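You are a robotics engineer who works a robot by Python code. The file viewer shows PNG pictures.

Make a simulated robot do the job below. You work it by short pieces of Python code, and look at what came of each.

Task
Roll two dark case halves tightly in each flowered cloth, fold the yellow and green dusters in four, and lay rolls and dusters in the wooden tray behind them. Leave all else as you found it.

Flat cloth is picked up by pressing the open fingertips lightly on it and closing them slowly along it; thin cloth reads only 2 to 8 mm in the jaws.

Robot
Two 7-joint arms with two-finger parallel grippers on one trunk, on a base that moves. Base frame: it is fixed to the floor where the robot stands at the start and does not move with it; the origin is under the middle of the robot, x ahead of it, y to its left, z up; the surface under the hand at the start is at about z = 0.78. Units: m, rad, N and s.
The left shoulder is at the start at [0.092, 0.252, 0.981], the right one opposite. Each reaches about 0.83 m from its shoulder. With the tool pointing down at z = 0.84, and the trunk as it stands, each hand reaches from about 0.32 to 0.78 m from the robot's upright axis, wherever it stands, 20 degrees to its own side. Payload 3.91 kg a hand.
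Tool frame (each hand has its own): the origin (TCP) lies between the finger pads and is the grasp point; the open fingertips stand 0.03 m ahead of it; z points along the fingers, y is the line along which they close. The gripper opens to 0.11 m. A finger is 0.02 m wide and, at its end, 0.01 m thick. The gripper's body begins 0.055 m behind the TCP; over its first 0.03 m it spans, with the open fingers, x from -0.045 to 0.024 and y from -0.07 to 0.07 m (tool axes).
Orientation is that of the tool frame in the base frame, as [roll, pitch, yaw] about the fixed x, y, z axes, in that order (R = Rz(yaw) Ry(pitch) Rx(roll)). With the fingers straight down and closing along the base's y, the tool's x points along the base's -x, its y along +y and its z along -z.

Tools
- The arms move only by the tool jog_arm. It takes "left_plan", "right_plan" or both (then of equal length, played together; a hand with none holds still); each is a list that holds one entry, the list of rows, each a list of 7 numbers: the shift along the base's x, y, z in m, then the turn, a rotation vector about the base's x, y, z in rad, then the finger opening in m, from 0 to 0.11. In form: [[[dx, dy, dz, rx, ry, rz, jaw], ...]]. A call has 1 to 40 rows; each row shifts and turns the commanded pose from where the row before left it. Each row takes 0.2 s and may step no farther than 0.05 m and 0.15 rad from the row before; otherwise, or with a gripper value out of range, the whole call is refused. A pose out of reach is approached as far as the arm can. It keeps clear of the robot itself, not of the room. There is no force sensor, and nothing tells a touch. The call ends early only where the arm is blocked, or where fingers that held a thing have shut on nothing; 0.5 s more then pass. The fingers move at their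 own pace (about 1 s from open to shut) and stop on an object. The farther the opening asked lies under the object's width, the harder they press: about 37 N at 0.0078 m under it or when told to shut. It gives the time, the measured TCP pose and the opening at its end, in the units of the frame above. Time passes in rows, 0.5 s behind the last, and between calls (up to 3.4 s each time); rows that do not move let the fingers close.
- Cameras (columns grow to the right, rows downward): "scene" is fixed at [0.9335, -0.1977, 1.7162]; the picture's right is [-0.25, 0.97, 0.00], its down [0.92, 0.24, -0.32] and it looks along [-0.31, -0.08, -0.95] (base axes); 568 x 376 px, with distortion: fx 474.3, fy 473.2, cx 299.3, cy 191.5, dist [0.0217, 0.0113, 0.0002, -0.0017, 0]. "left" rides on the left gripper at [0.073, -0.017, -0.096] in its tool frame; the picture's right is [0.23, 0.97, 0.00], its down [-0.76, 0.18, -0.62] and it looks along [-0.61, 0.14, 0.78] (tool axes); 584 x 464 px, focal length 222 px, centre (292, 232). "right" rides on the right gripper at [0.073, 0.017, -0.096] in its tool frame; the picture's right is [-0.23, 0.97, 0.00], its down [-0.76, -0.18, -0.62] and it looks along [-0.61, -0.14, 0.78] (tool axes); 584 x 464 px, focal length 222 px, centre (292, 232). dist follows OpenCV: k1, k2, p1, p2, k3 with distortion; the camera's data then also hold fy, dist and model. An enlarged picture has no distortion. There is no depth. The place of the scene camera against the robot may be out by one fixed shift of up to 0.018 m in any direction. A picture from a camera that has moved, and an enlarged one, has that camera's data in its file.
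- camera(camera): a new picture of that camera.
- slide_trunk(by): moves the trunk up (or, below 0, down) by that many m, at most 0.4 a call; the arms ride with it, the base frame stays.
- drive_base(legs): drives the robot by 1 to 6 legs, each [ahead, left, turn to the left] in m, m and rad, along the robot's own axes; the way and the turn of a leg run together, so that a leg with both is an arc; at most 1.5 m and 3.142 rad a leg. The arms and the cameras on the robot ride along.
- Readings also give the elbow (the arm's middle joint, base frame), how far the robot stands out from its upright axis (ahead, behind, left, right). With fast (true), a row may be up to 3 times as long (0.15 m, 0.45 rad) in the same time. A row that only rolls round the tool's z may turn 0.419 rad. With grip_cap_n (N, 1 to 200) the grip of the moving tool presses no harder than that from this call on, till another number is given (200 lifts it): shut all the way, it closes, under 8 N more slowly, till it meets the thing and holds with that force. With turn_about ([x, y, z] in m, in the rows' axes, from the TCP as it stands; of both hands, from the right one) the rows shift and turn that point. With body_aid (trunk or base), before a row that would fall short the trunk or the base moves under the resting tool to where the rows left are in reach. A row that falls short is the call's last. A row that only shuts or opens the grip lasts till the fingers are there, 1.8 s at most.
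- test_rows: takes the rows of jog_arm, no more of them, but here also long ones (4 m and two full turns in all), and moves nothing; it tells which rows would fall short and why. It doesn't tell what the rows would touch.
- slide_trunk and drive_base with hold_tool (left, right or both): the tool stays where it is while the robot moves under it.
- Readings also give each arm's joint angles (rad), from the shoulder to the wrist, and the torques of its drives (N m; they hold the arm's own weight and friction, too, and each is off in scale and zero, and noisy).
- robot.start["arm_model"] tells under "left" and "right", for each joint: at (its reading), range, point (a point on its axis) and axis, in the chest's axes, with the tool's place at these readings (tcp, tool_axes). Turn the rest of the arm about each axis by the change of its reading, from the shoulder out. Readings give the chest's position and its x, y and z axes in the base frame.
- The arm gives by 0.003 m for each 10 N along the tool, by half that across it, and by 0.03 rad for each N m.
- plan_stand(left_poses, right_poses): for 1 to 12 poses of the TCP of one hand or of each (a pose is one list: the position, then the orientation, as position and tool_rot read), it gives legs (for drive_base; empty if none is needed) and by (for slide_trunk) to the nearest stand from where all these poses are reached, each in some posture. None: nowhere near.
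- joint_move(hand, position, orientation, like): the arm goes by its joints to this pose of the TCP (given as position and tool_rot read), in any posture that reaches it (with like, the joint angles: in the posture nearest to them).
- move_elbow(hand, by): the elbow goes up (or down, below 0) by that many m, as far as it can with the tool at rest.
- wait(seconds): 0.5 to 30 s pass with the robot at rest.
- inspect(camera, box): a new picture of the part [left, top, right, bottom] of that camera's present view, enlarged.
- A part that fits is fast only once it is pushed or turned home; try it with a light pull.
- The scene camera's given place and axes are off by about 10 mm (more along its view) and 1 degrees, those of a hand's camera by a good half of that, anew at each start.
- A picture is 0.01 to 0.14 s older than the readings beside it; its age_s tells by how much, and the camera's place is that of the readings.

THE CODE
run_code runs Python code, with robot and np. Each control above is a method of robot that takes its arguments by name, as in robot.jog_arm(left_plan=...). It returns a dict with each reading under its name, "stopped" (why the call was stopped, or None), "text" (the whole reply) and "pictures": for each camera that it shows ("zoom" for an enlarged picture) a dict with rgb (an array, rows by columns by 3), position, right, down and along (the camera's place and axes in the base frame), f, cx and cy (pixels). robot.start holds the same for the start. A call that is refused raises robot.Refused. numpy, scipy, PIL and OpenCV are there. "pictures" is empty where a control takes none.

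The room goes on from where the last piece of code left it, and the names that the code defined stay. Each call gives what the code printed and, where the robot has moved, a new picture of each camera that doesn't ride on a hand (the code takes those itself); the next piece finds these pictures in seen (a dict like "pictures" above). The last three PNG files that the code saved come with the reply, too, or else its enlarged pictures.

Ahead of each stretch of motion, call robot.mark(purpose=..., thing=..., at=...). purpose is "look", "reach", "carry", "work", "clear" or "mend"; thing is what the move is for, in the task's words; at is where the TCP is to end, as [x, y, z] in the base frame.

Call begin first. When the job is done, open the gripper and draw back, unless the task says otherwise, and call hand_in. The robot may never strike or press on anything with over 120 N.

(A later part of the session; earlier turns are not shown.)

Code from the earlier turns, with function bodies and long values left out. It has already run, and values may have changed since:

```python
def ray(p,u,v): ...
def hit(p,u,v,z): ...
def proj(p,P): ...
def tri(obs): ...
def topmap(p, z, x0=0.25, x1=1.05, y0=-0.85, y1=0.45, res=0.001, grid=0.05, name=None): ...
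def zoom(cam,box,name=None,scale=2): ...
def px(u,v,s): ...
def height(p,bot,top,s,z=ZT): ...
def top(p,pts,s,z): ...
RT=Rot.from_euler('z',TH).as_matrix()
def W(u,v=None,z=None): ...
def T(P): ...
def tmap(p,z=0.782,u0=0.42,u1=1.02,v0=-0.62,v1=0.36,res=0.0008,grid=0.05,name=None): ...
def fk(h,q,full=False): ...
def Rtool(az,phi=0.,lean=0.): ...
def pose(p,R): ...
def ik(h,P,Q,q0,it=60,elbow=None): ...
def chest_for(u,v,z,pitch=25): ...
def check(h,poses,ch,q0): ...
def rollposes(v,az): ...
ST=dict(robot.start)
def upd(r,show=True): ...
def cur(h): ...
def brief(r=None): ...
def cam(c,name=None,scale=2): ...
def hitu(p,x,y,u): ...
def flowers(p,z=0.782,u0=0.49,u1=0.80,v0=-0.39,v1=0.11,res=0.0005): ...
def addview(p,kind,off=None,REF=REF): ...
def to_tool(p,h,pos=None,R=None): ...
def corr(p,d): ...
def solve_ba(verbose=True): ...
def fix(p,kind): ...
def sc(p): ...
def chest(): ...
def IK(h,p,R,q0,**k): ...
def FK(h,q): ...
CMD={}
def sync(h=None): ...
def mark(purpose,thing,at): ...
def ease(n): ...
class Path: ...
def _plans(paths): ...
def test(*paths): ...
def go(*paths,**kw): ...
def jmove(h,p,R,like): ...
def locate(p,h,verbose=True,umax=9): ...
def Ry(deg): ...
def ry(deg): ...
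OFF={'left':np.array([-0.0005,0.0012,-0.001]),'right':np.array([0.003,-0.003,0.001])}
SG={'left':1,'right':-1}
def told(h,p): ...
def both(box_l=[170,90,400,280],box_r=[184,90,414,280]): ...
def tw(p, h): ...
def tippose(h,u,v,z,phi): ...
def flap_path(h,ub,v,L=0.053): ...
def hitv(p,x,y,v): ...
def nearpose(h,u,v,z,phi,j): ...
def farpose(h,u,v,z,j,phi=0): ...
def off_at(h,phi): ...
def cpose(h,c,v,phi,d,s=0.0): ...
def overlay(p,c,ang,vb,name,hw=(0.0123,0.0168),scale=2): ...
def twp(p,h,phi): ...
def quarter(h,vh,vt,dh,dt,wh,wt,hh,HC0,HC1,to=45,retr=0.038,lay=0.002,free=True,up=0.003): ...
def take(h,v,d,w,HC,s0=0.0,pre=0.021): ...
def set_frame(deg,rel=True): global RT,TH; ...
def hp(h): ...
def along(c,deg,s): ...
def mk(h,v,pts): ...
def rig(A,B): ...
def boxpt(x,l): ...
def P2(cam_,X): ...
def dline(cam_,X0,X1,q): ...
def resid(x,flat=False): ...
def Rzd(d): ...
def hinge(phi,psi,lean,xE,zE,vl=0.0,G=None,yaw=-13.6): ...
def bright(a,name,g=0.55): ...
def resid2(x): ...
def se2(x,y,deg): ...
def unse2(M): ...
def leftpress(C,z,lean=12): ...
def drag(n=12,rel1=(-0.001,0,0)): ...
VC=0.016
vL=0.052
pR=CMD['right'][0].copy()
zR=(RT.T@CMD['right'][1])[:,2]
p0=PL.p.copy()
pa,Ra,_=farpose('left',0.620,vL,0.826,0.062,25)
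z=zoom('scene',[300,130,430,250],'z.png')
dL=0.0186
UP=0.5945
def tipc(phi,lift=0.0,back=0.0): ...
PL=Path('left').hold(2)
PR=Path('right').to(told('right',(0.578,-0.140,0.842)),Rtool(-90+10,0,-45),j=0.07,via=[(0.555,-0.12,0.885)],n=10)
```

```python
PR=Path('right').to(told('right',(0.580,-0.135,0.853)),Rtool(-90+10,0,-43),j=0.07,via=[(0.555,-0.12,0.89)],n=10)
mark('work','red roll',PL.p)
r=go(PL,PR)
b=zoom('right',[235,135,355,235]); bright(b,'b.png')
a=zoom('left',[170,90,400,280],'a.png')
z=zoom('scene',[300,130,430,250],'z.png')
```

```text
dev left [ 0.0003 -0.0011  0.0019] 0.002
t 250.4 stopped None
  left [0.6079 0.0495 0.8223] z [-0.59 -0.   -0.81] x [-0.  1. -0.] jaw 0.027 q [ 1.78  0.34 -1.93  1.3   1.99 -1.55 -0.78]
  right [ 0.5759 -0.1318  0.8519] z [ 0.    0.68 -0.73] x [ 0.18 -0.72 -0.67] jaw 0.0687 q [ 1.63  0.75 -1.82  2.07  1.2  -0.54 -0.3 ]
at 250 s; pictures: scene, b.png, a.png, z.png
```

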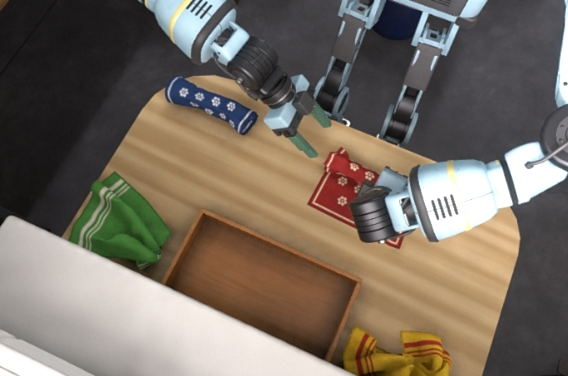

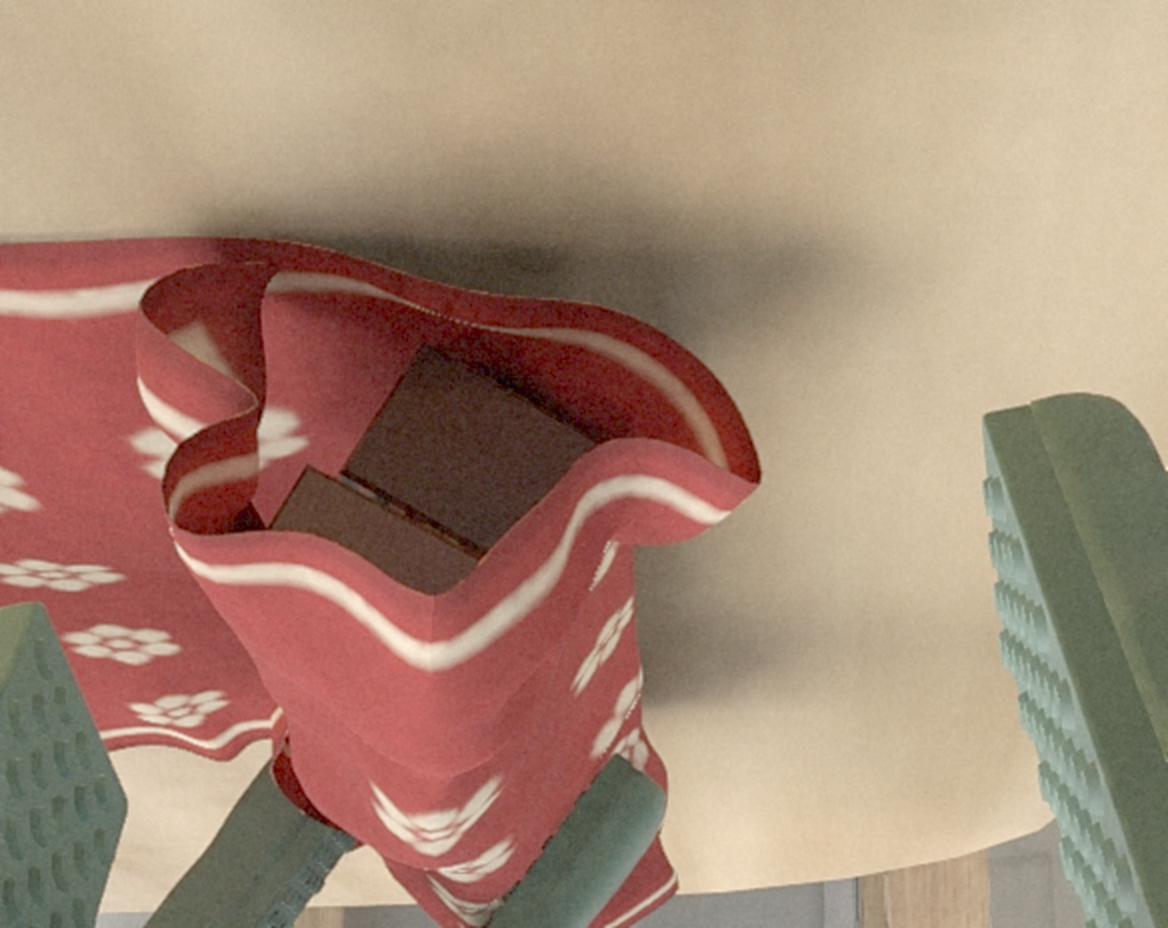

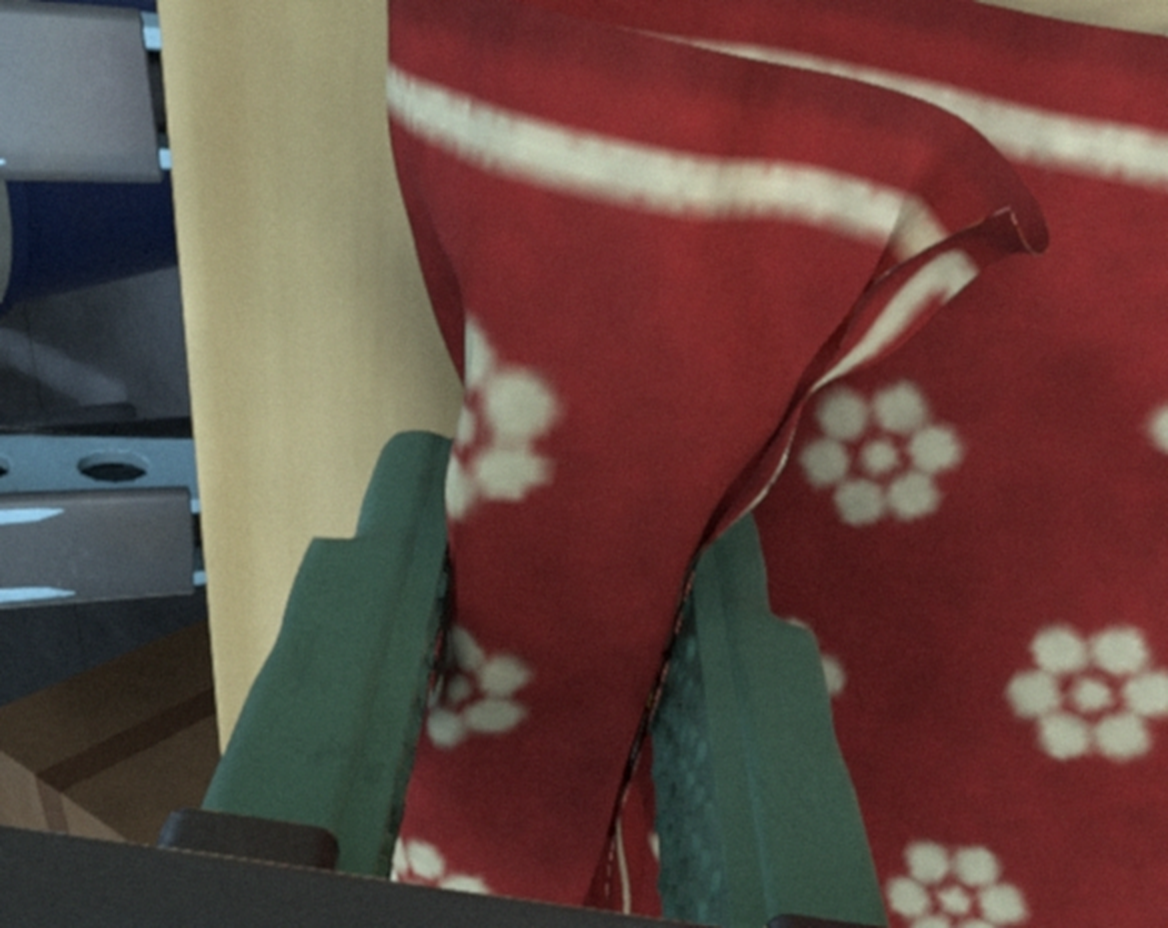

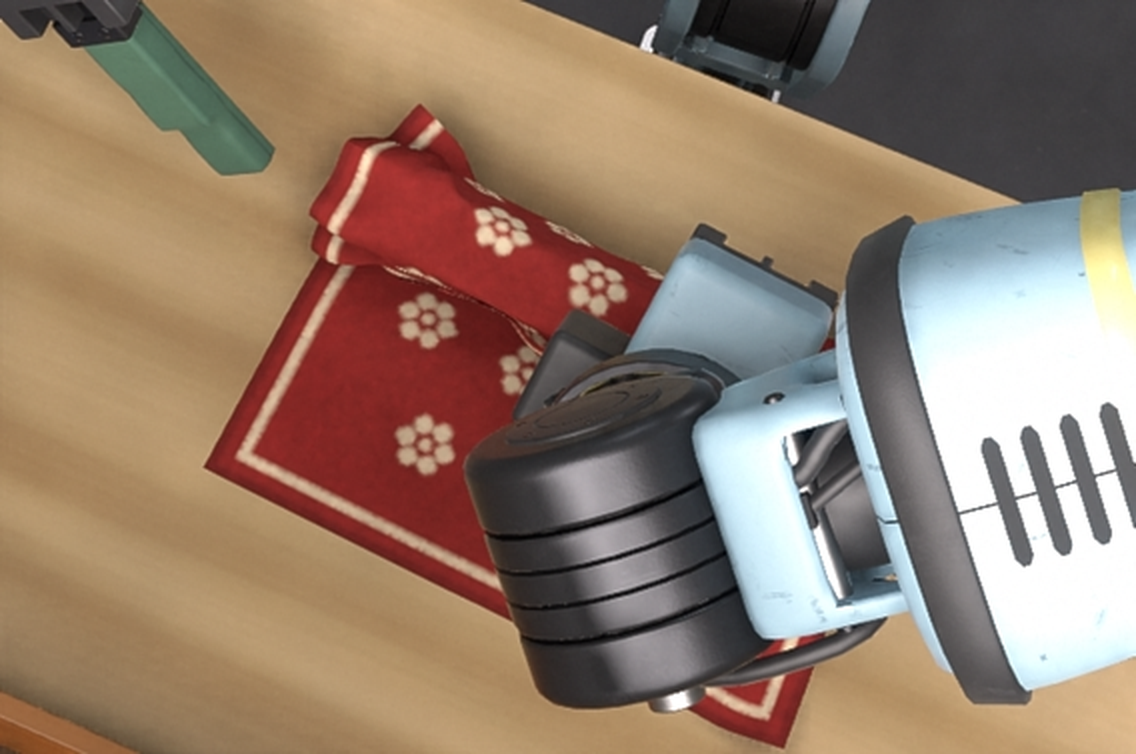

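```python
PL=Path('left')
for ph,lf,bk in [(39,0,0),(43,0,0),(47,0,0.001),(50,0.001,0.002),(52,0.003,0.004),(52,0.005,0.006)]:
    p,R=cpose('left',tipc(ph,lf,bk),vL-0.0005,ph,dL); PL.add(p-[0,0,0.0006],R)
PL.hold(1)
print(tipc(52,0.005,0.006))
mark('work','red roll',PL.p)
r=go(PL)
b=zoom('right',[235,135,355,235]); bright(b,'b.png')
a=zoom('left',[170,90,400,280],'a.png')
z=zoom('scene',[300,130,430,250],'z.png')
```

```text
(np.float64(0.5940428122190222), np.float64(0.8124681164791218))
t 251.8 stopped None
  left [0.6107 0.0498 0.8248] z [-0.79  0.   -0.62] x [0. 1. 0.] jaw 0.0272 q [ 1.7   0.19 -1.94  0.94  2.14 -1.82 -0.95]
  right [ 0.5758 -0.1311  0.8521] z [ 0.    0.68 -0.73] x [ 0.18 -0.72 -0.67] jaw 0.0687 q [ 1.63  0.75 -1.82  2.07  1.2  -0.54 -0.3 ]
at 252 s; pictures: scene, b.png, a.png, z.png
```

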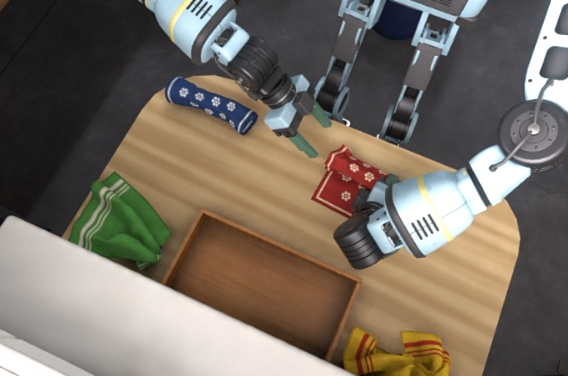

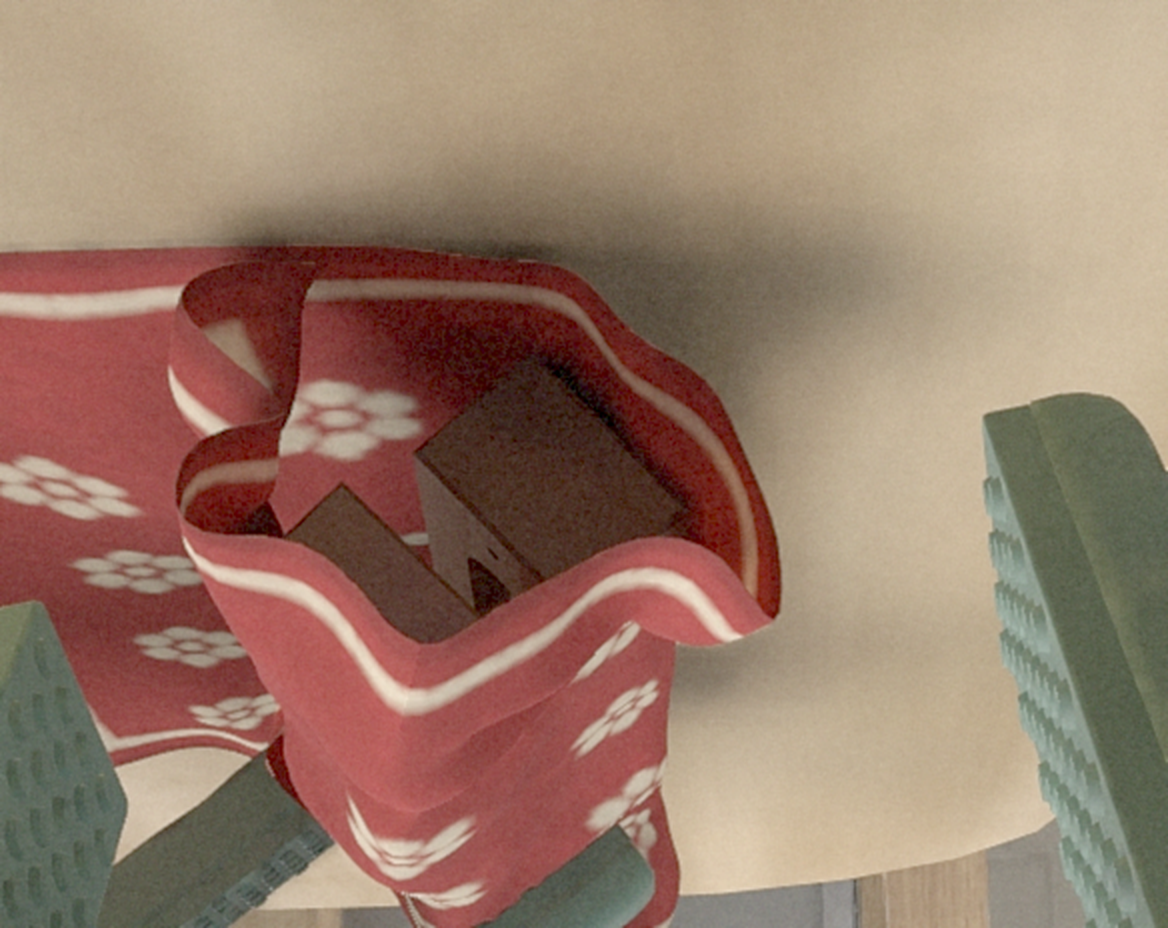

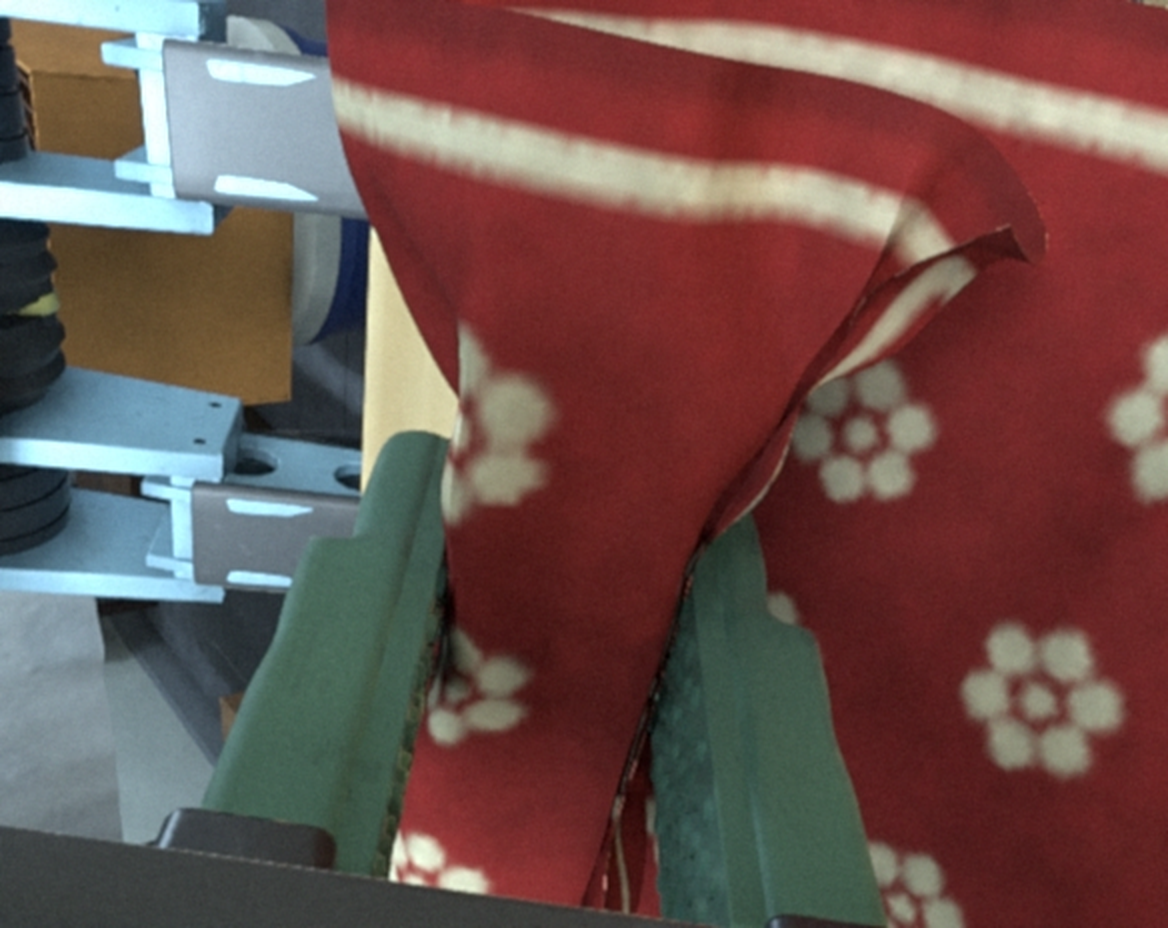

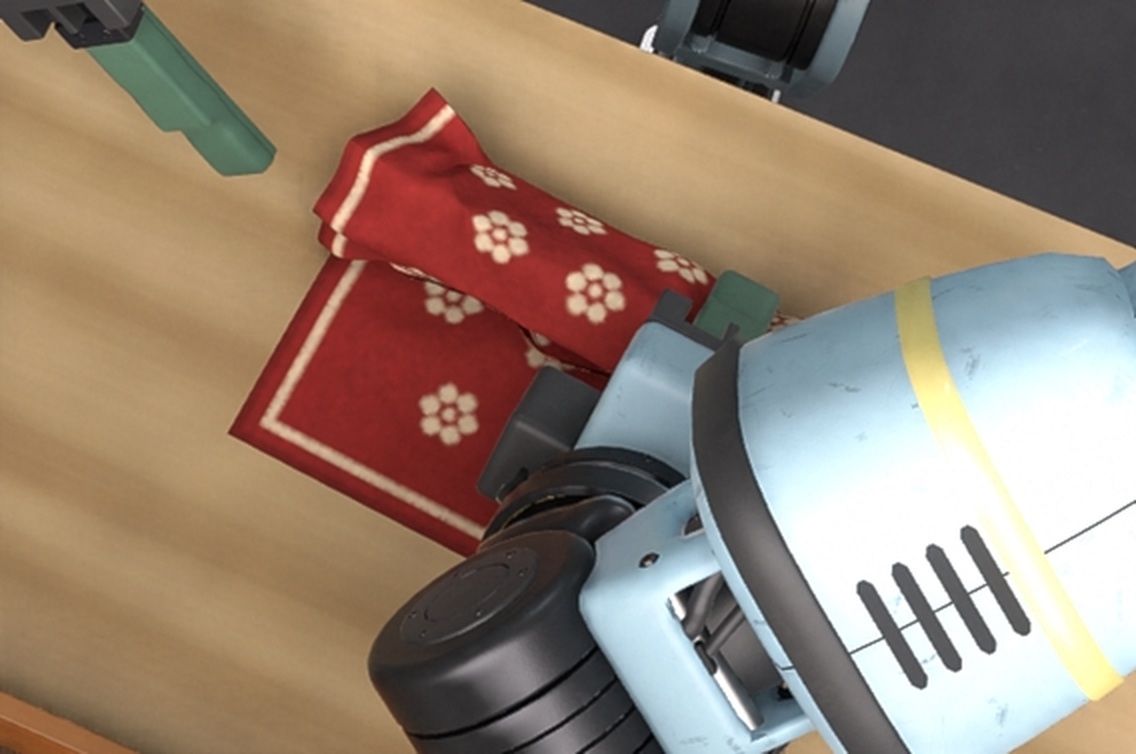

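```python
B=tw(b,'right')
pts={'low fb':(540,355),'low ft':(416,450),'low rb':(686,515),'low top edge':(541,580),'up fb':(343,483),'up under':(475,612),'up front':(284,537)}
for vv in (-0.056,):
    for k,q in pts.items(): print(k,np.round(hitv(B,*px(*q,2),vv),4))
print('left near tip',np.round(hitv(B,*px(620,826,2),0.040),4),'far tip inner',np.round(hitv(B,*px(328,835,2),0.040),4))
p_,R_=cur('left'); Rt=RT.T@R_
for sy in (-1,1): print('pred tip corner',np.round(p_+OFF['left']+Rt@np.array([-0.01,sy*0.0135,0.03]),4))
print('centre',p_+OFF['left']+Rt[:,2]*dL)
```

```text
low fb [ 0.5804 -0.056   0.787 ]
low ft [ 0.5935 -0.056   0.7969]
low rb [ 0.5657 -0.056   0.8048]
low top edge [ 0.5807 -0.056   0.8113]
up fb [ 0.6011 -0.056   0.8002]
up under [ 0.5876 -0.056   0.8144]
up front [ 0.6073 -0.056   0.8058]
left near tip [0.574 0.04  0.82 ] far tip inner [0.6175 0.04   0.8201]
pred tip corner [0.5764 0.0407 0.8163]
pred tip corner [0.5931 0.0408 0.795 ]
centre [0.5937 0.0507 0.8127]
at 252 s; pictures: none, as the robot has not moved
```

```python
HC=(0.5937,0.8122); vR=-0.018
pp,Rp=cpose('right',HC,vR,-38,0.060,-0.001)
PR=Path('right').to(pp,Rp,j=0.060,via=[(0.565,-0.115,0.895),pp+[-0.012,-0.02,0.03]],n=10)
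PR.to(cpose('right',HC,vR,-38,0.0235,-0.001)[0],j=0.058,n=4).hold(1)
test(PR)
mark('reach','red roll',PR.p)
r=go(PR)
b=zoom('right',[184,90,414,280],'b.png')
z=zoom('scene',[300,110,430,230],'z.png')
```

```text
right rows 15 max step 0.018 0.121
every row is in reach
t 255.0 stopped None
  left [0.6112 0.0498 0.8249] z [-0.79  0.   -0.62] x [-0.  1.  0.] jaw 0.0272 q [ 1.7   0.19 -1.94  0.94  2.14 -1.82 -0.95]
  right [ 0.5742 -0.0141  0.8286] z [ 0.62  0.   -0.79] x [ 0. -1.  0.] jaw 0.0596 q [ 1.59 -0.06 -1.9   1.78  0.55 -1.68  0.5 ]
at 255 s; pictures: scene, b.png, z.png
```

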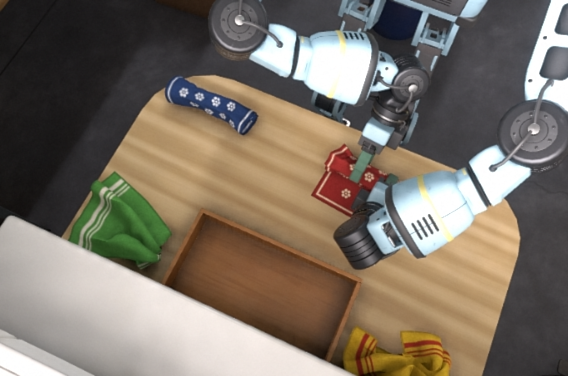

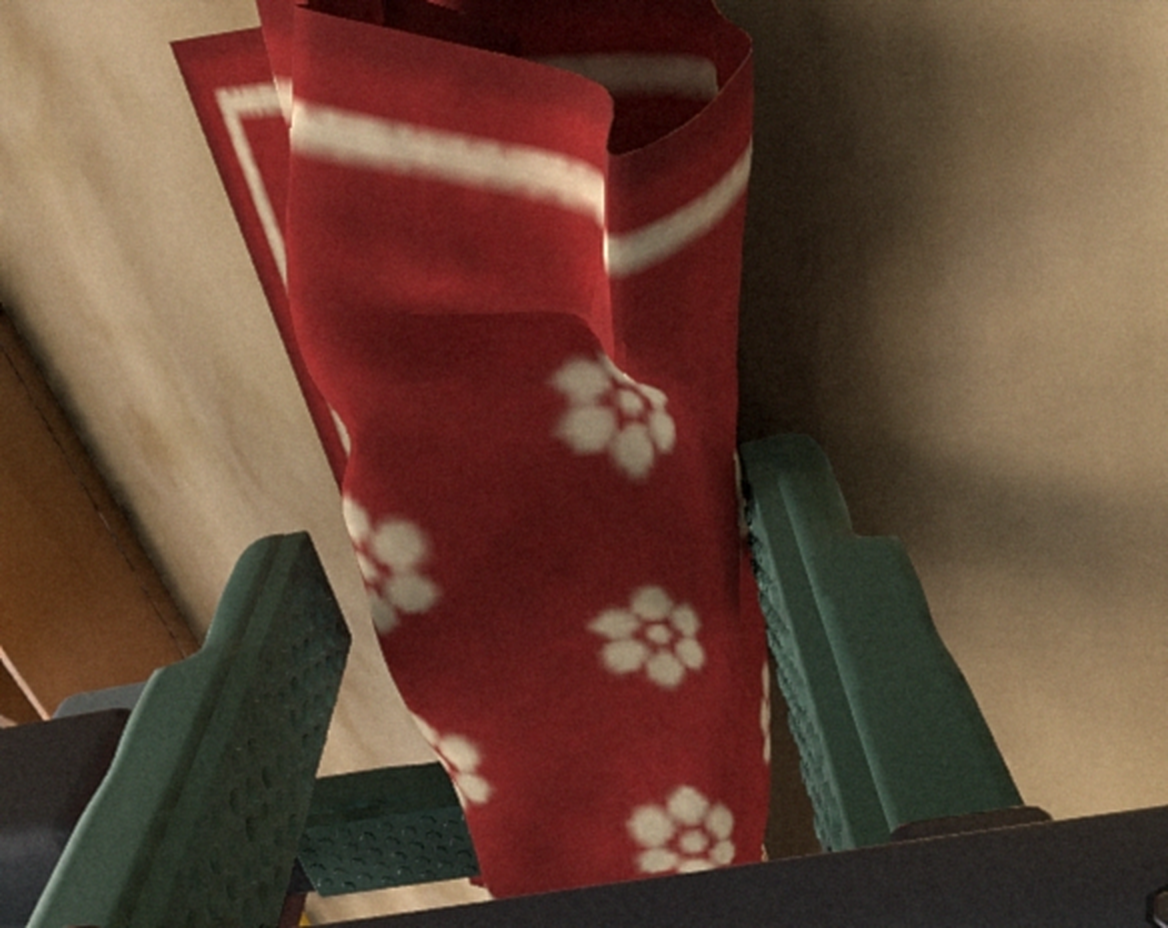

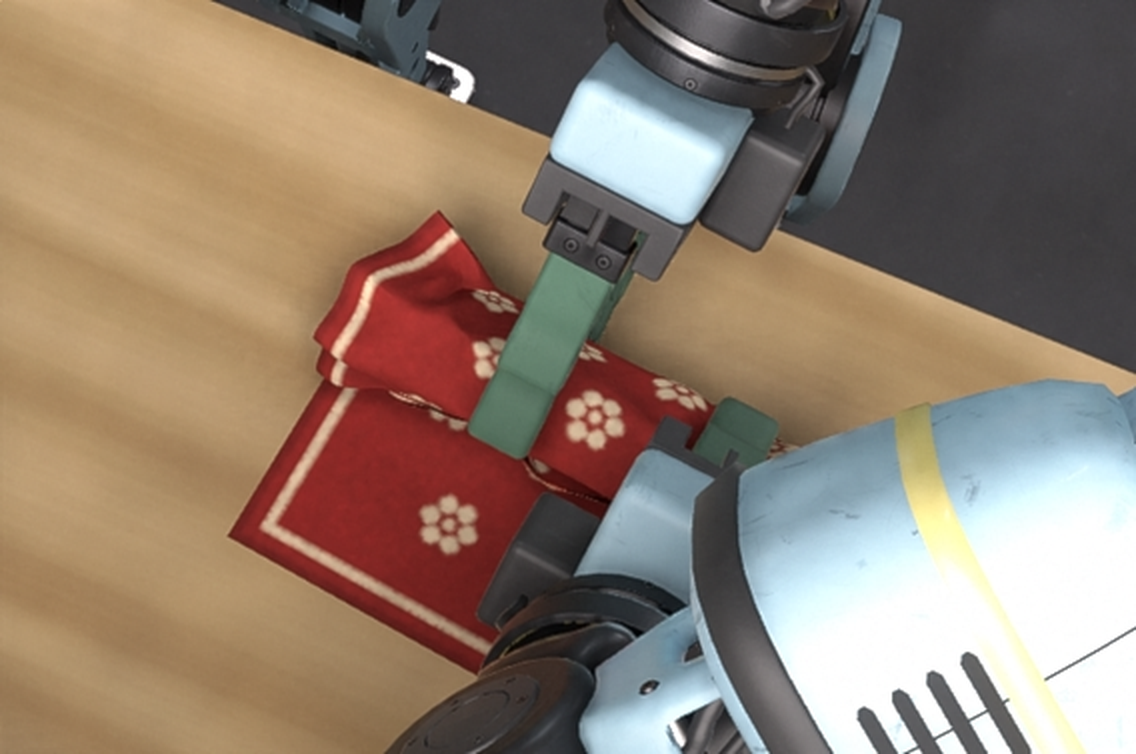

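```python
PR=Path('right')
PR.add(*cpose('right',HC,vR,-38,0.0215,-0.0008),j=0.052).add(*cpose('right',HC,vR,-38,0.020,-0.0005),j=0.046).add(*cpose('right',HC,vR,-38,0.019,-0.0003),j=0.041).jaw(0.0).hold(2)
mark('work','red roll',PR.p)
r=go(PR,grip_cap_n=22)
b=zoom('right',[184,50,414,280],'b.png')
z=zoom('scene',[300,110,430,230],'z.png')
```

```text
t 256.6 stopped None
  left [0.6114 0.0498 0.8251] z [-0.79  0.   -0.62] x [-0.  1.  0.] jaw 0.0269 q [ 1.7   0.19 -1.94  0.94  2.14 -1.82 -0.95]
  right [ 0.577  -0.015   0.8254] z [ 0.62 -0.   -0.79] x [ 0. -1.  0.] jaw 0.0358 q [ 1.59 -0.05 -1.91  1.77  0.55 -1.66  0.48]
at 257 s; pictures: scene, b.png, z.png
```

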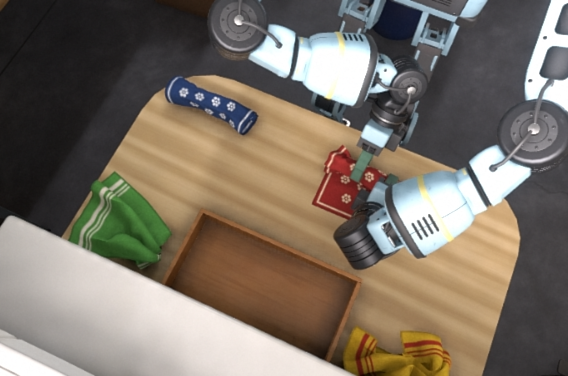

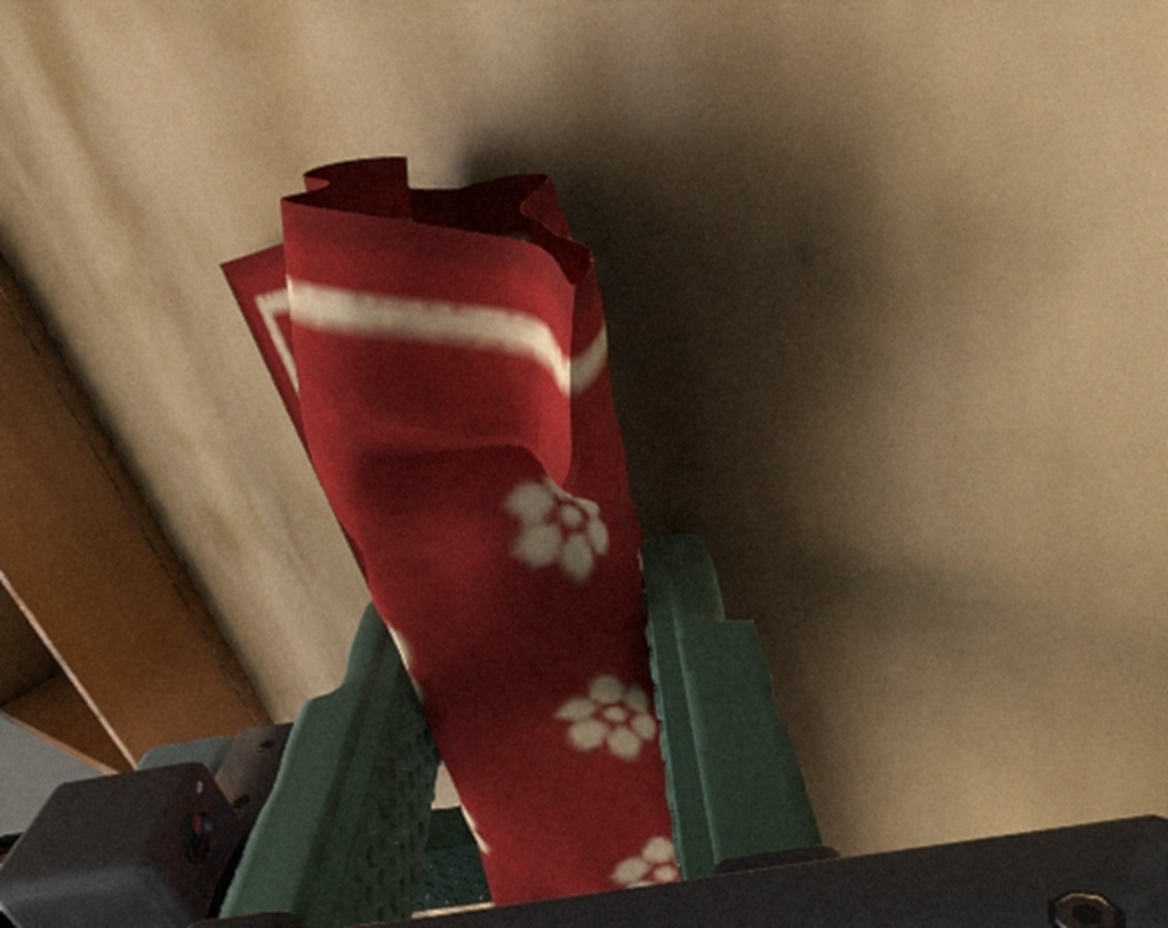

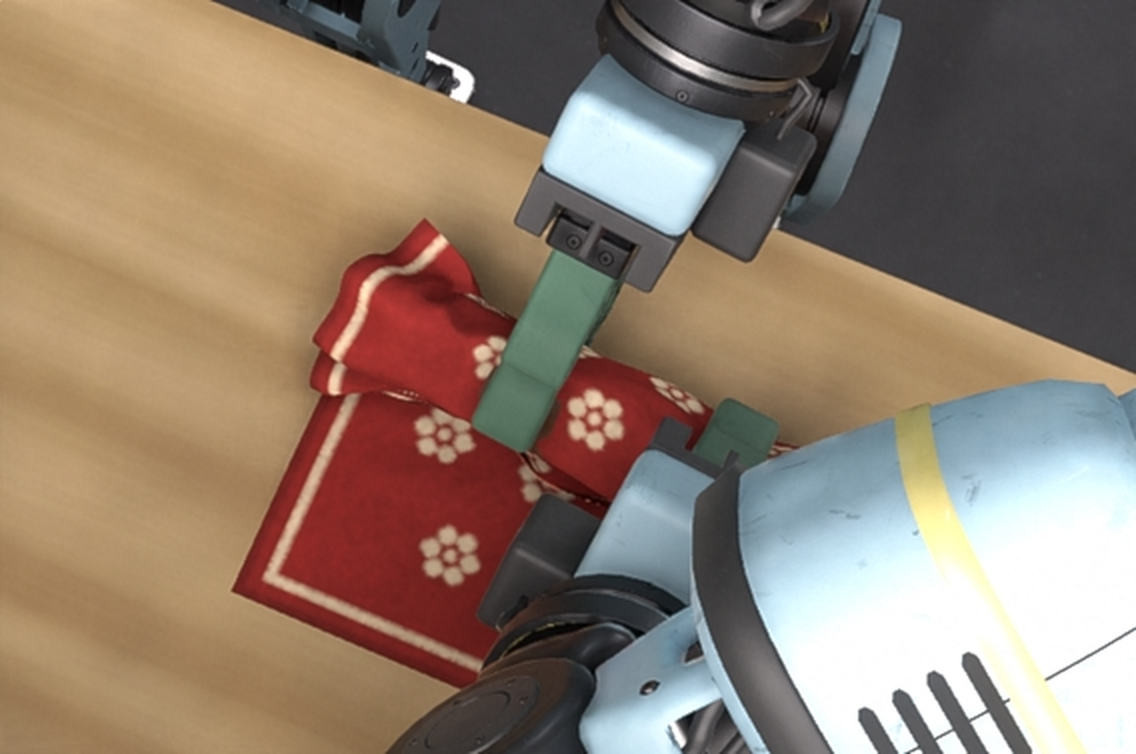

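```python
def quarter2(h,vh,vt,dh,dt,wh,wt,hh,HC0,HC1,p0=-45,to=45,retr=0.036,lay=0.004,free=True,up=0.0,dt1=None,wt1=None,s_rel=-0.003):
    t='right' if h=='left' else 'left'; q0=p0+90; dt1=dt if dt1 is None else dt1; wt1=wt if wt1 is None else wt1
    PH=Path(h); PT=Path(t); vt0=PT.p[1]+OFF[t][1]
    PT.add(*cpose(t,HC0,vt0,q0,dt,s_rel),j=wt+0.014).jaw(wt+0.016)
    for f in (0.3,0.7,1.0): PT.add(*cpose(t,HC0,vt0+SG[t]*0.006*f,q0,dt+retr*f,s_rel-0.001),j=wt+0.016+0.006*f)
    PH.hold(5)
    n=int(np.ceil(max(to-p0,(q0+45) if free else 0)/90*14)); tipd=0.032-dh
    def hg(phi):
        a=np.radians(abs(phi)); return max(hh*np.cos(a)+wh/2*np.sin(a)+lay+0.0012,tipd*np.cos(a)+(wh/2+0.010)*np.sin(a)+0.003)
    for f in ease(n):
        phi=p0+(to-p0)*f
        if phi<0: z=0.7795+hg(phi)+(HC0[1]-0.7795-hg(p0))*(phi/p0)**1.5
        else: z=0.7795+hg(phi)+((HC1[1]-0.7795-hg(to))*(phi/to)**1.5 if to>0 else 0)
        c=(HC0[0]+(HC1[0]-HC0[0])*f,z)
        PH.add(*cpose(h,c,vh,phi,dh))
        if free:
            pt=q0+(-45-q0)*f; gap=abs(pt-phi)
            w=np.clip((80-gap)/40,0,1); w=w*w*(3-2*w)
            vv=(vt0+SG[t]*0.006)*(1-f)+vt*f; vv=vv+(vh+SG[t]*0.131-vv)*w
            PT.add(*cpose(t,(c[0],HC0[1]+(HC1[1]-HC0[1])*f-0.004*np.sin(np.pi*f)),vv,pt,dt+(dt1-dt)*f+retr,(s_rel-0.001)*(1-f)+up*f),j=wt+0.022+(wt1-wt+0.002)*f)
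    return PH,PT
HC1=(0.570,0.817)
PH,PT=quarter2('right',vR,vL,0.019,dL,0.0358,0.027,0.0123,HC,HC1,p0=-38,retr=0.037,dt1=0.016,wt1=0.030,up=-0.001)
print(np.round([q[0] for q in PT.pts],3)); print(np.round([q[0] for q in PH.pts],4))
test(PH,PT)
```

```text
[[0.609 0.051 0.827]
 [0.609 0.051 0.827]
 [0.617 0.052 0.834]
 [0.629 0.055 0.843]
 [0.637 0.057 0.85 ]
 [0.634 0.056 0.852]
 [0.63  0.058 0.854]
 [0.625 0.072 0.857]
 [0.618 0.096 0.86 ]
 [0.611 0.112 0.862]
 [0.603 0.112 0.864]
 [0.594 0.112 0.865]
 [0.585 0.112 0.866]
 [0.576 0.112 0.865]
 [0.568 0.112 0.865]
 [0.56  0.112 0.864]
 [0.553 0.095 0.862]
 [0.547 0.069 0.86 ]
 [0.542 0.054 0.858]
 [0.538 0.051 0.856]
 [0.536 0.051 0.854]]
[[ 0.578  -0.0147  0.8258]
 [ 0.578  -0.0147  0.8258]
 [ 0.578  -0.0147  0.8258]
 [ 0.578  -0.0147  0.8258]
 [ 0.578  -0.0147  0.8258]
 [ 0.5782 -0.0147  0.8256]
 [ 0.5782 -0.0147  0.8249]
 [ 0.5782 -0.0147  0.8238]
 [ 0.5783 -0.0147  0.8223]
 [ 0.5785 -0.0147  0.8203]
 [ 0.5787 -0.0147  0.8178]
 [ 0.579  -0.0147  0.8158]
 [ 0.5793 -0.0147  0.816 ]
 [ 0.5796 -0.0147  0.8183]
 [ 0.5798 -0.0147  0.8212]
 [ 0.58   -0.0147  0.8236]
 [ 0.58   -0.0147  0.8256]
 [ 0.58   -0.0147  0.827 ]
 [ 0.58   -0.0147  0.8281]
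 [ 0.5798 -0.0147  0.8288]
 [ 0.5797 -0.0147  0.8292]]
right rows 21 max step 0.003 0.115
left rows 21 max step 0.026 0.134
every row is in reach
at 261 s; pictures: scene
```

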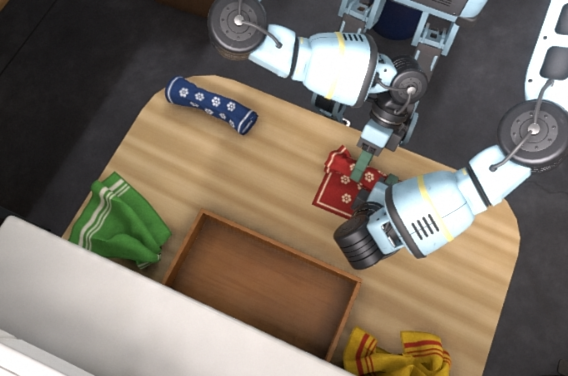

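```python
PH,PT=quarter2('right',vR,vL,0.019,dL,0.0358,0.027,0.0123,HC,HC1,p0=-38,retr=0.042,dt1=0.016,wt1=0.030,up=-0.001)
mark('work','red roll',PH.p)
r=go(PH,PT)
a=zoom('left',[170,50,400,280]); overlay(twp(a,'left',-45),HC1,135,VC,'a.png')
b=zoom('right',[150,30,414,280],'b.png')
z=zoom('scene',[300,110,440,240],'z.png')
```

```text
dev left [ 0.0004 -0.0012  0.0013] 0.002
t 265.4 stopped None
  left [0.5325 0.0498 0.8592] z [ 0.71  0.   -0.71] x [-0.  1.  0.] jaw 0.0529 q [ 1.72  0.61 -2.18  2.46  0.12 -1.61  0.44]
  right [ 0.5789 -0.0144  0.83  ] z [-0.7   0.   -0.71] x [ 0. -1. -0.] jaw 0.0367 q [ 1.45 -0.14 -1.39  0.83  1.72 -1.8  -0.48]
at 267 s; pictures: scene, a.png, b.png, z.png
```

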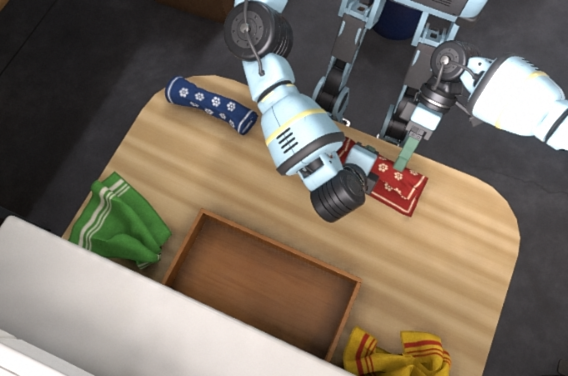

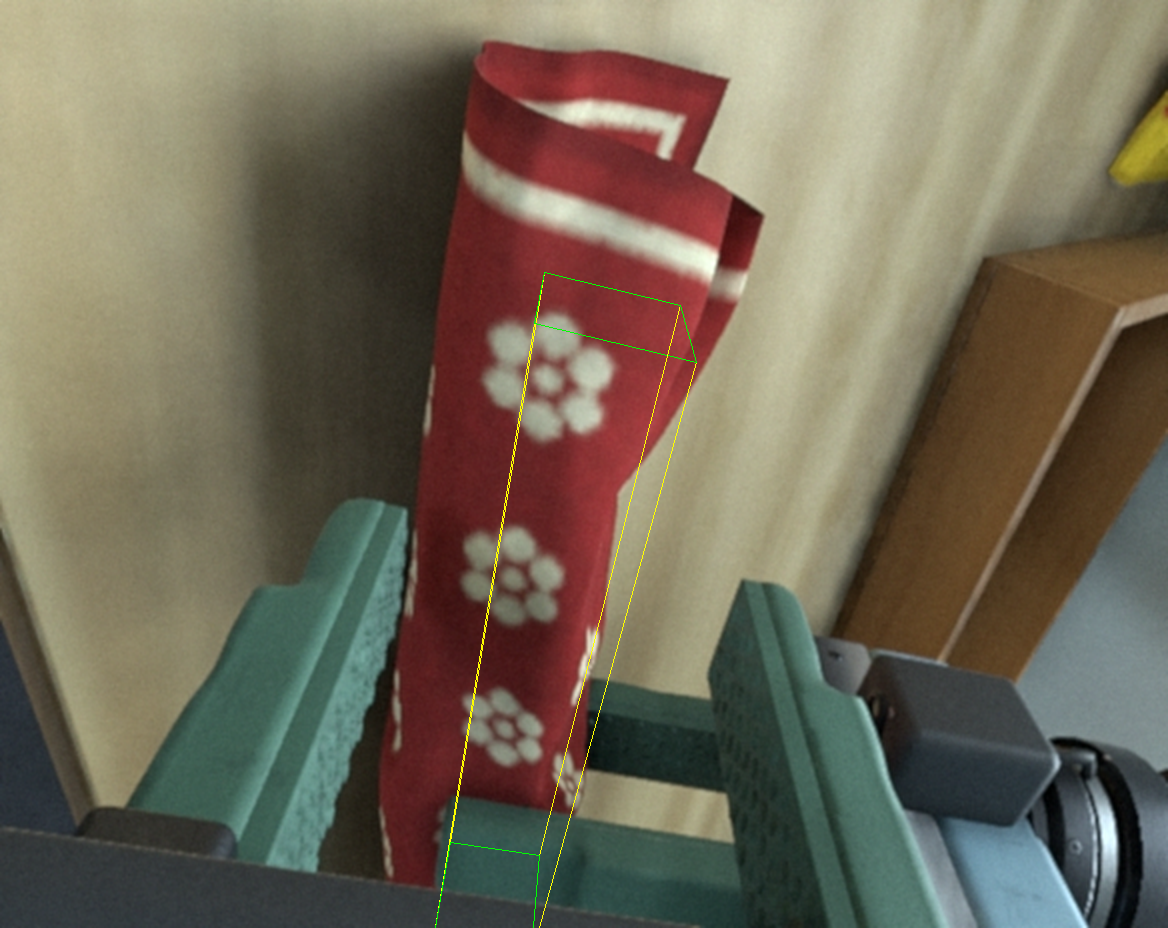

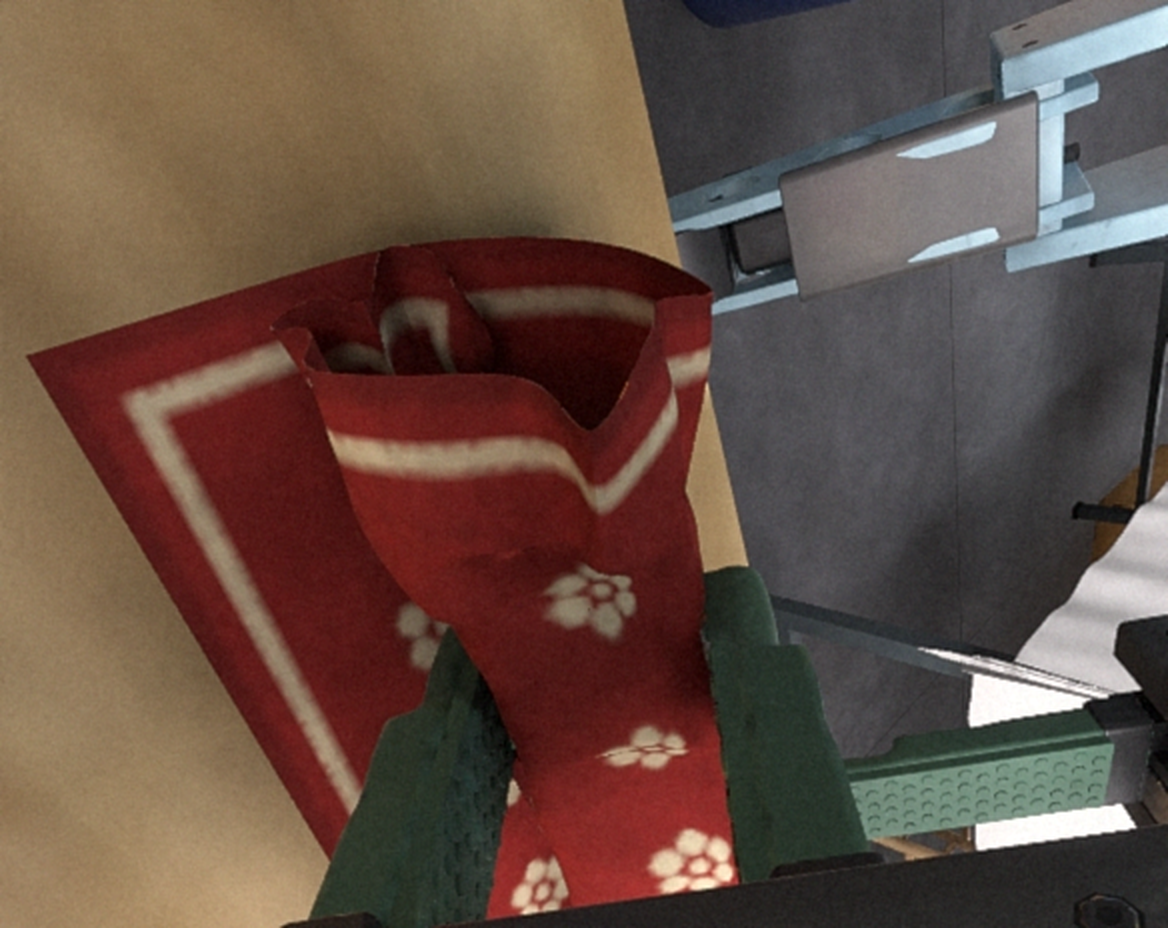

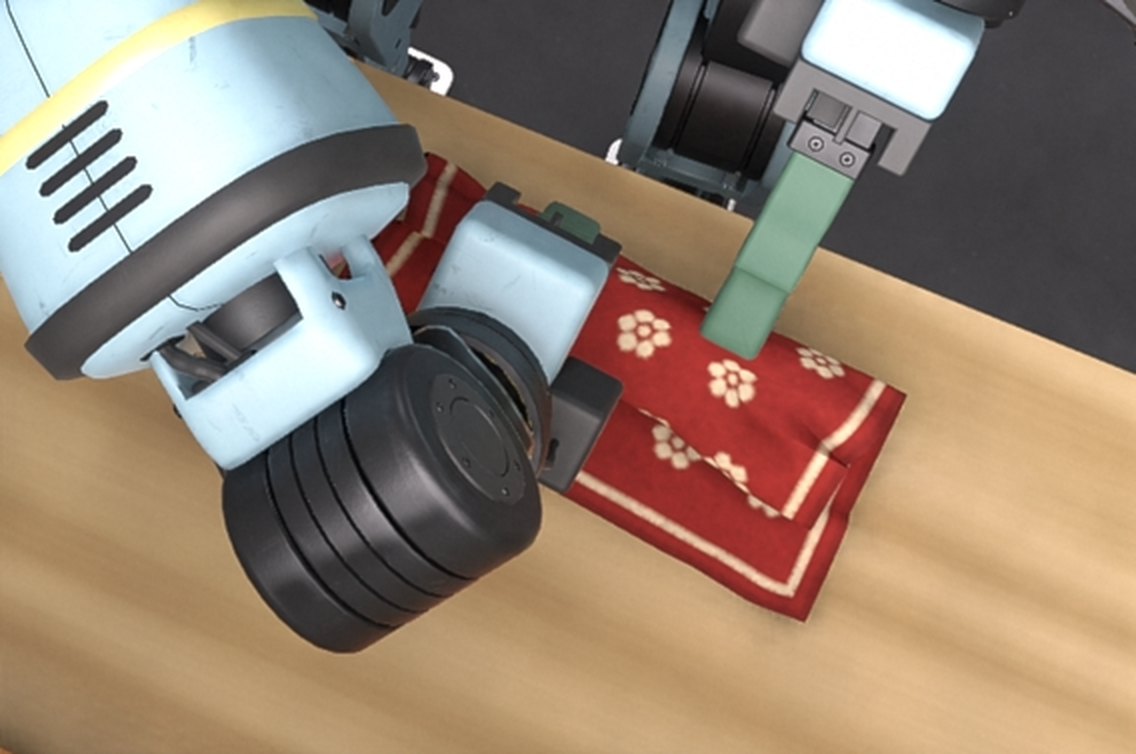

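```python
HC2=(0.570,0.821)
PR=Path('right').to(cpose('right',HC2,vR,45,0.019)[0],n=2)
PL=Path('left').add(*cpose('left',HC2,vL,-45,0.053,-0.004),j=0.054)
PL.to(cpose('left',HC2,vL,-45,0.0175,-0.004)[0],j=0.052,n=4).hold(1)
PL.add(*cpose('left',HC2,vL,-45,0.016,-0.003),j=0.042).add(*cpose('left',HC2,vL,-45,0.015,-0.002),j=0.034).add(*cpose('left',HC2,vL,-45,0.015,-0.001),j=0.0).hold(2)
mark('work','red roll',PL.p)
r=go(PL,PR,grip_cap_n=24)
a=zoom('left',[150,20,410,280]); overlay(twp(a,'left',-45),HC2,135,VC,'a.png')
b=zoom('right',[150,30,414,280],'b.png')
z=zoom('scene',[300,110,440,240],'z.png')
```

```text
t 269.5 stopped None
  left [0.5622 0.0501 0.8319] z [ 0.71  0.   -0.71] x [0.   1.   0.01] jaw 0.0274 q [ 1.71  0.6  -2.19  2.32  0.11 -1.49  0.43]
  right [ 0.5805 -0.0148  0.8341] z [-0.71  0.   -0.7 ] x [-0. -1. -0.] jaw 0.036 q [ 1.46 -0.14 -1.38  0.83  1.73 -1.81 -0.48]
at 270 s; pictures: scene, a.png, b.png, z.png
```

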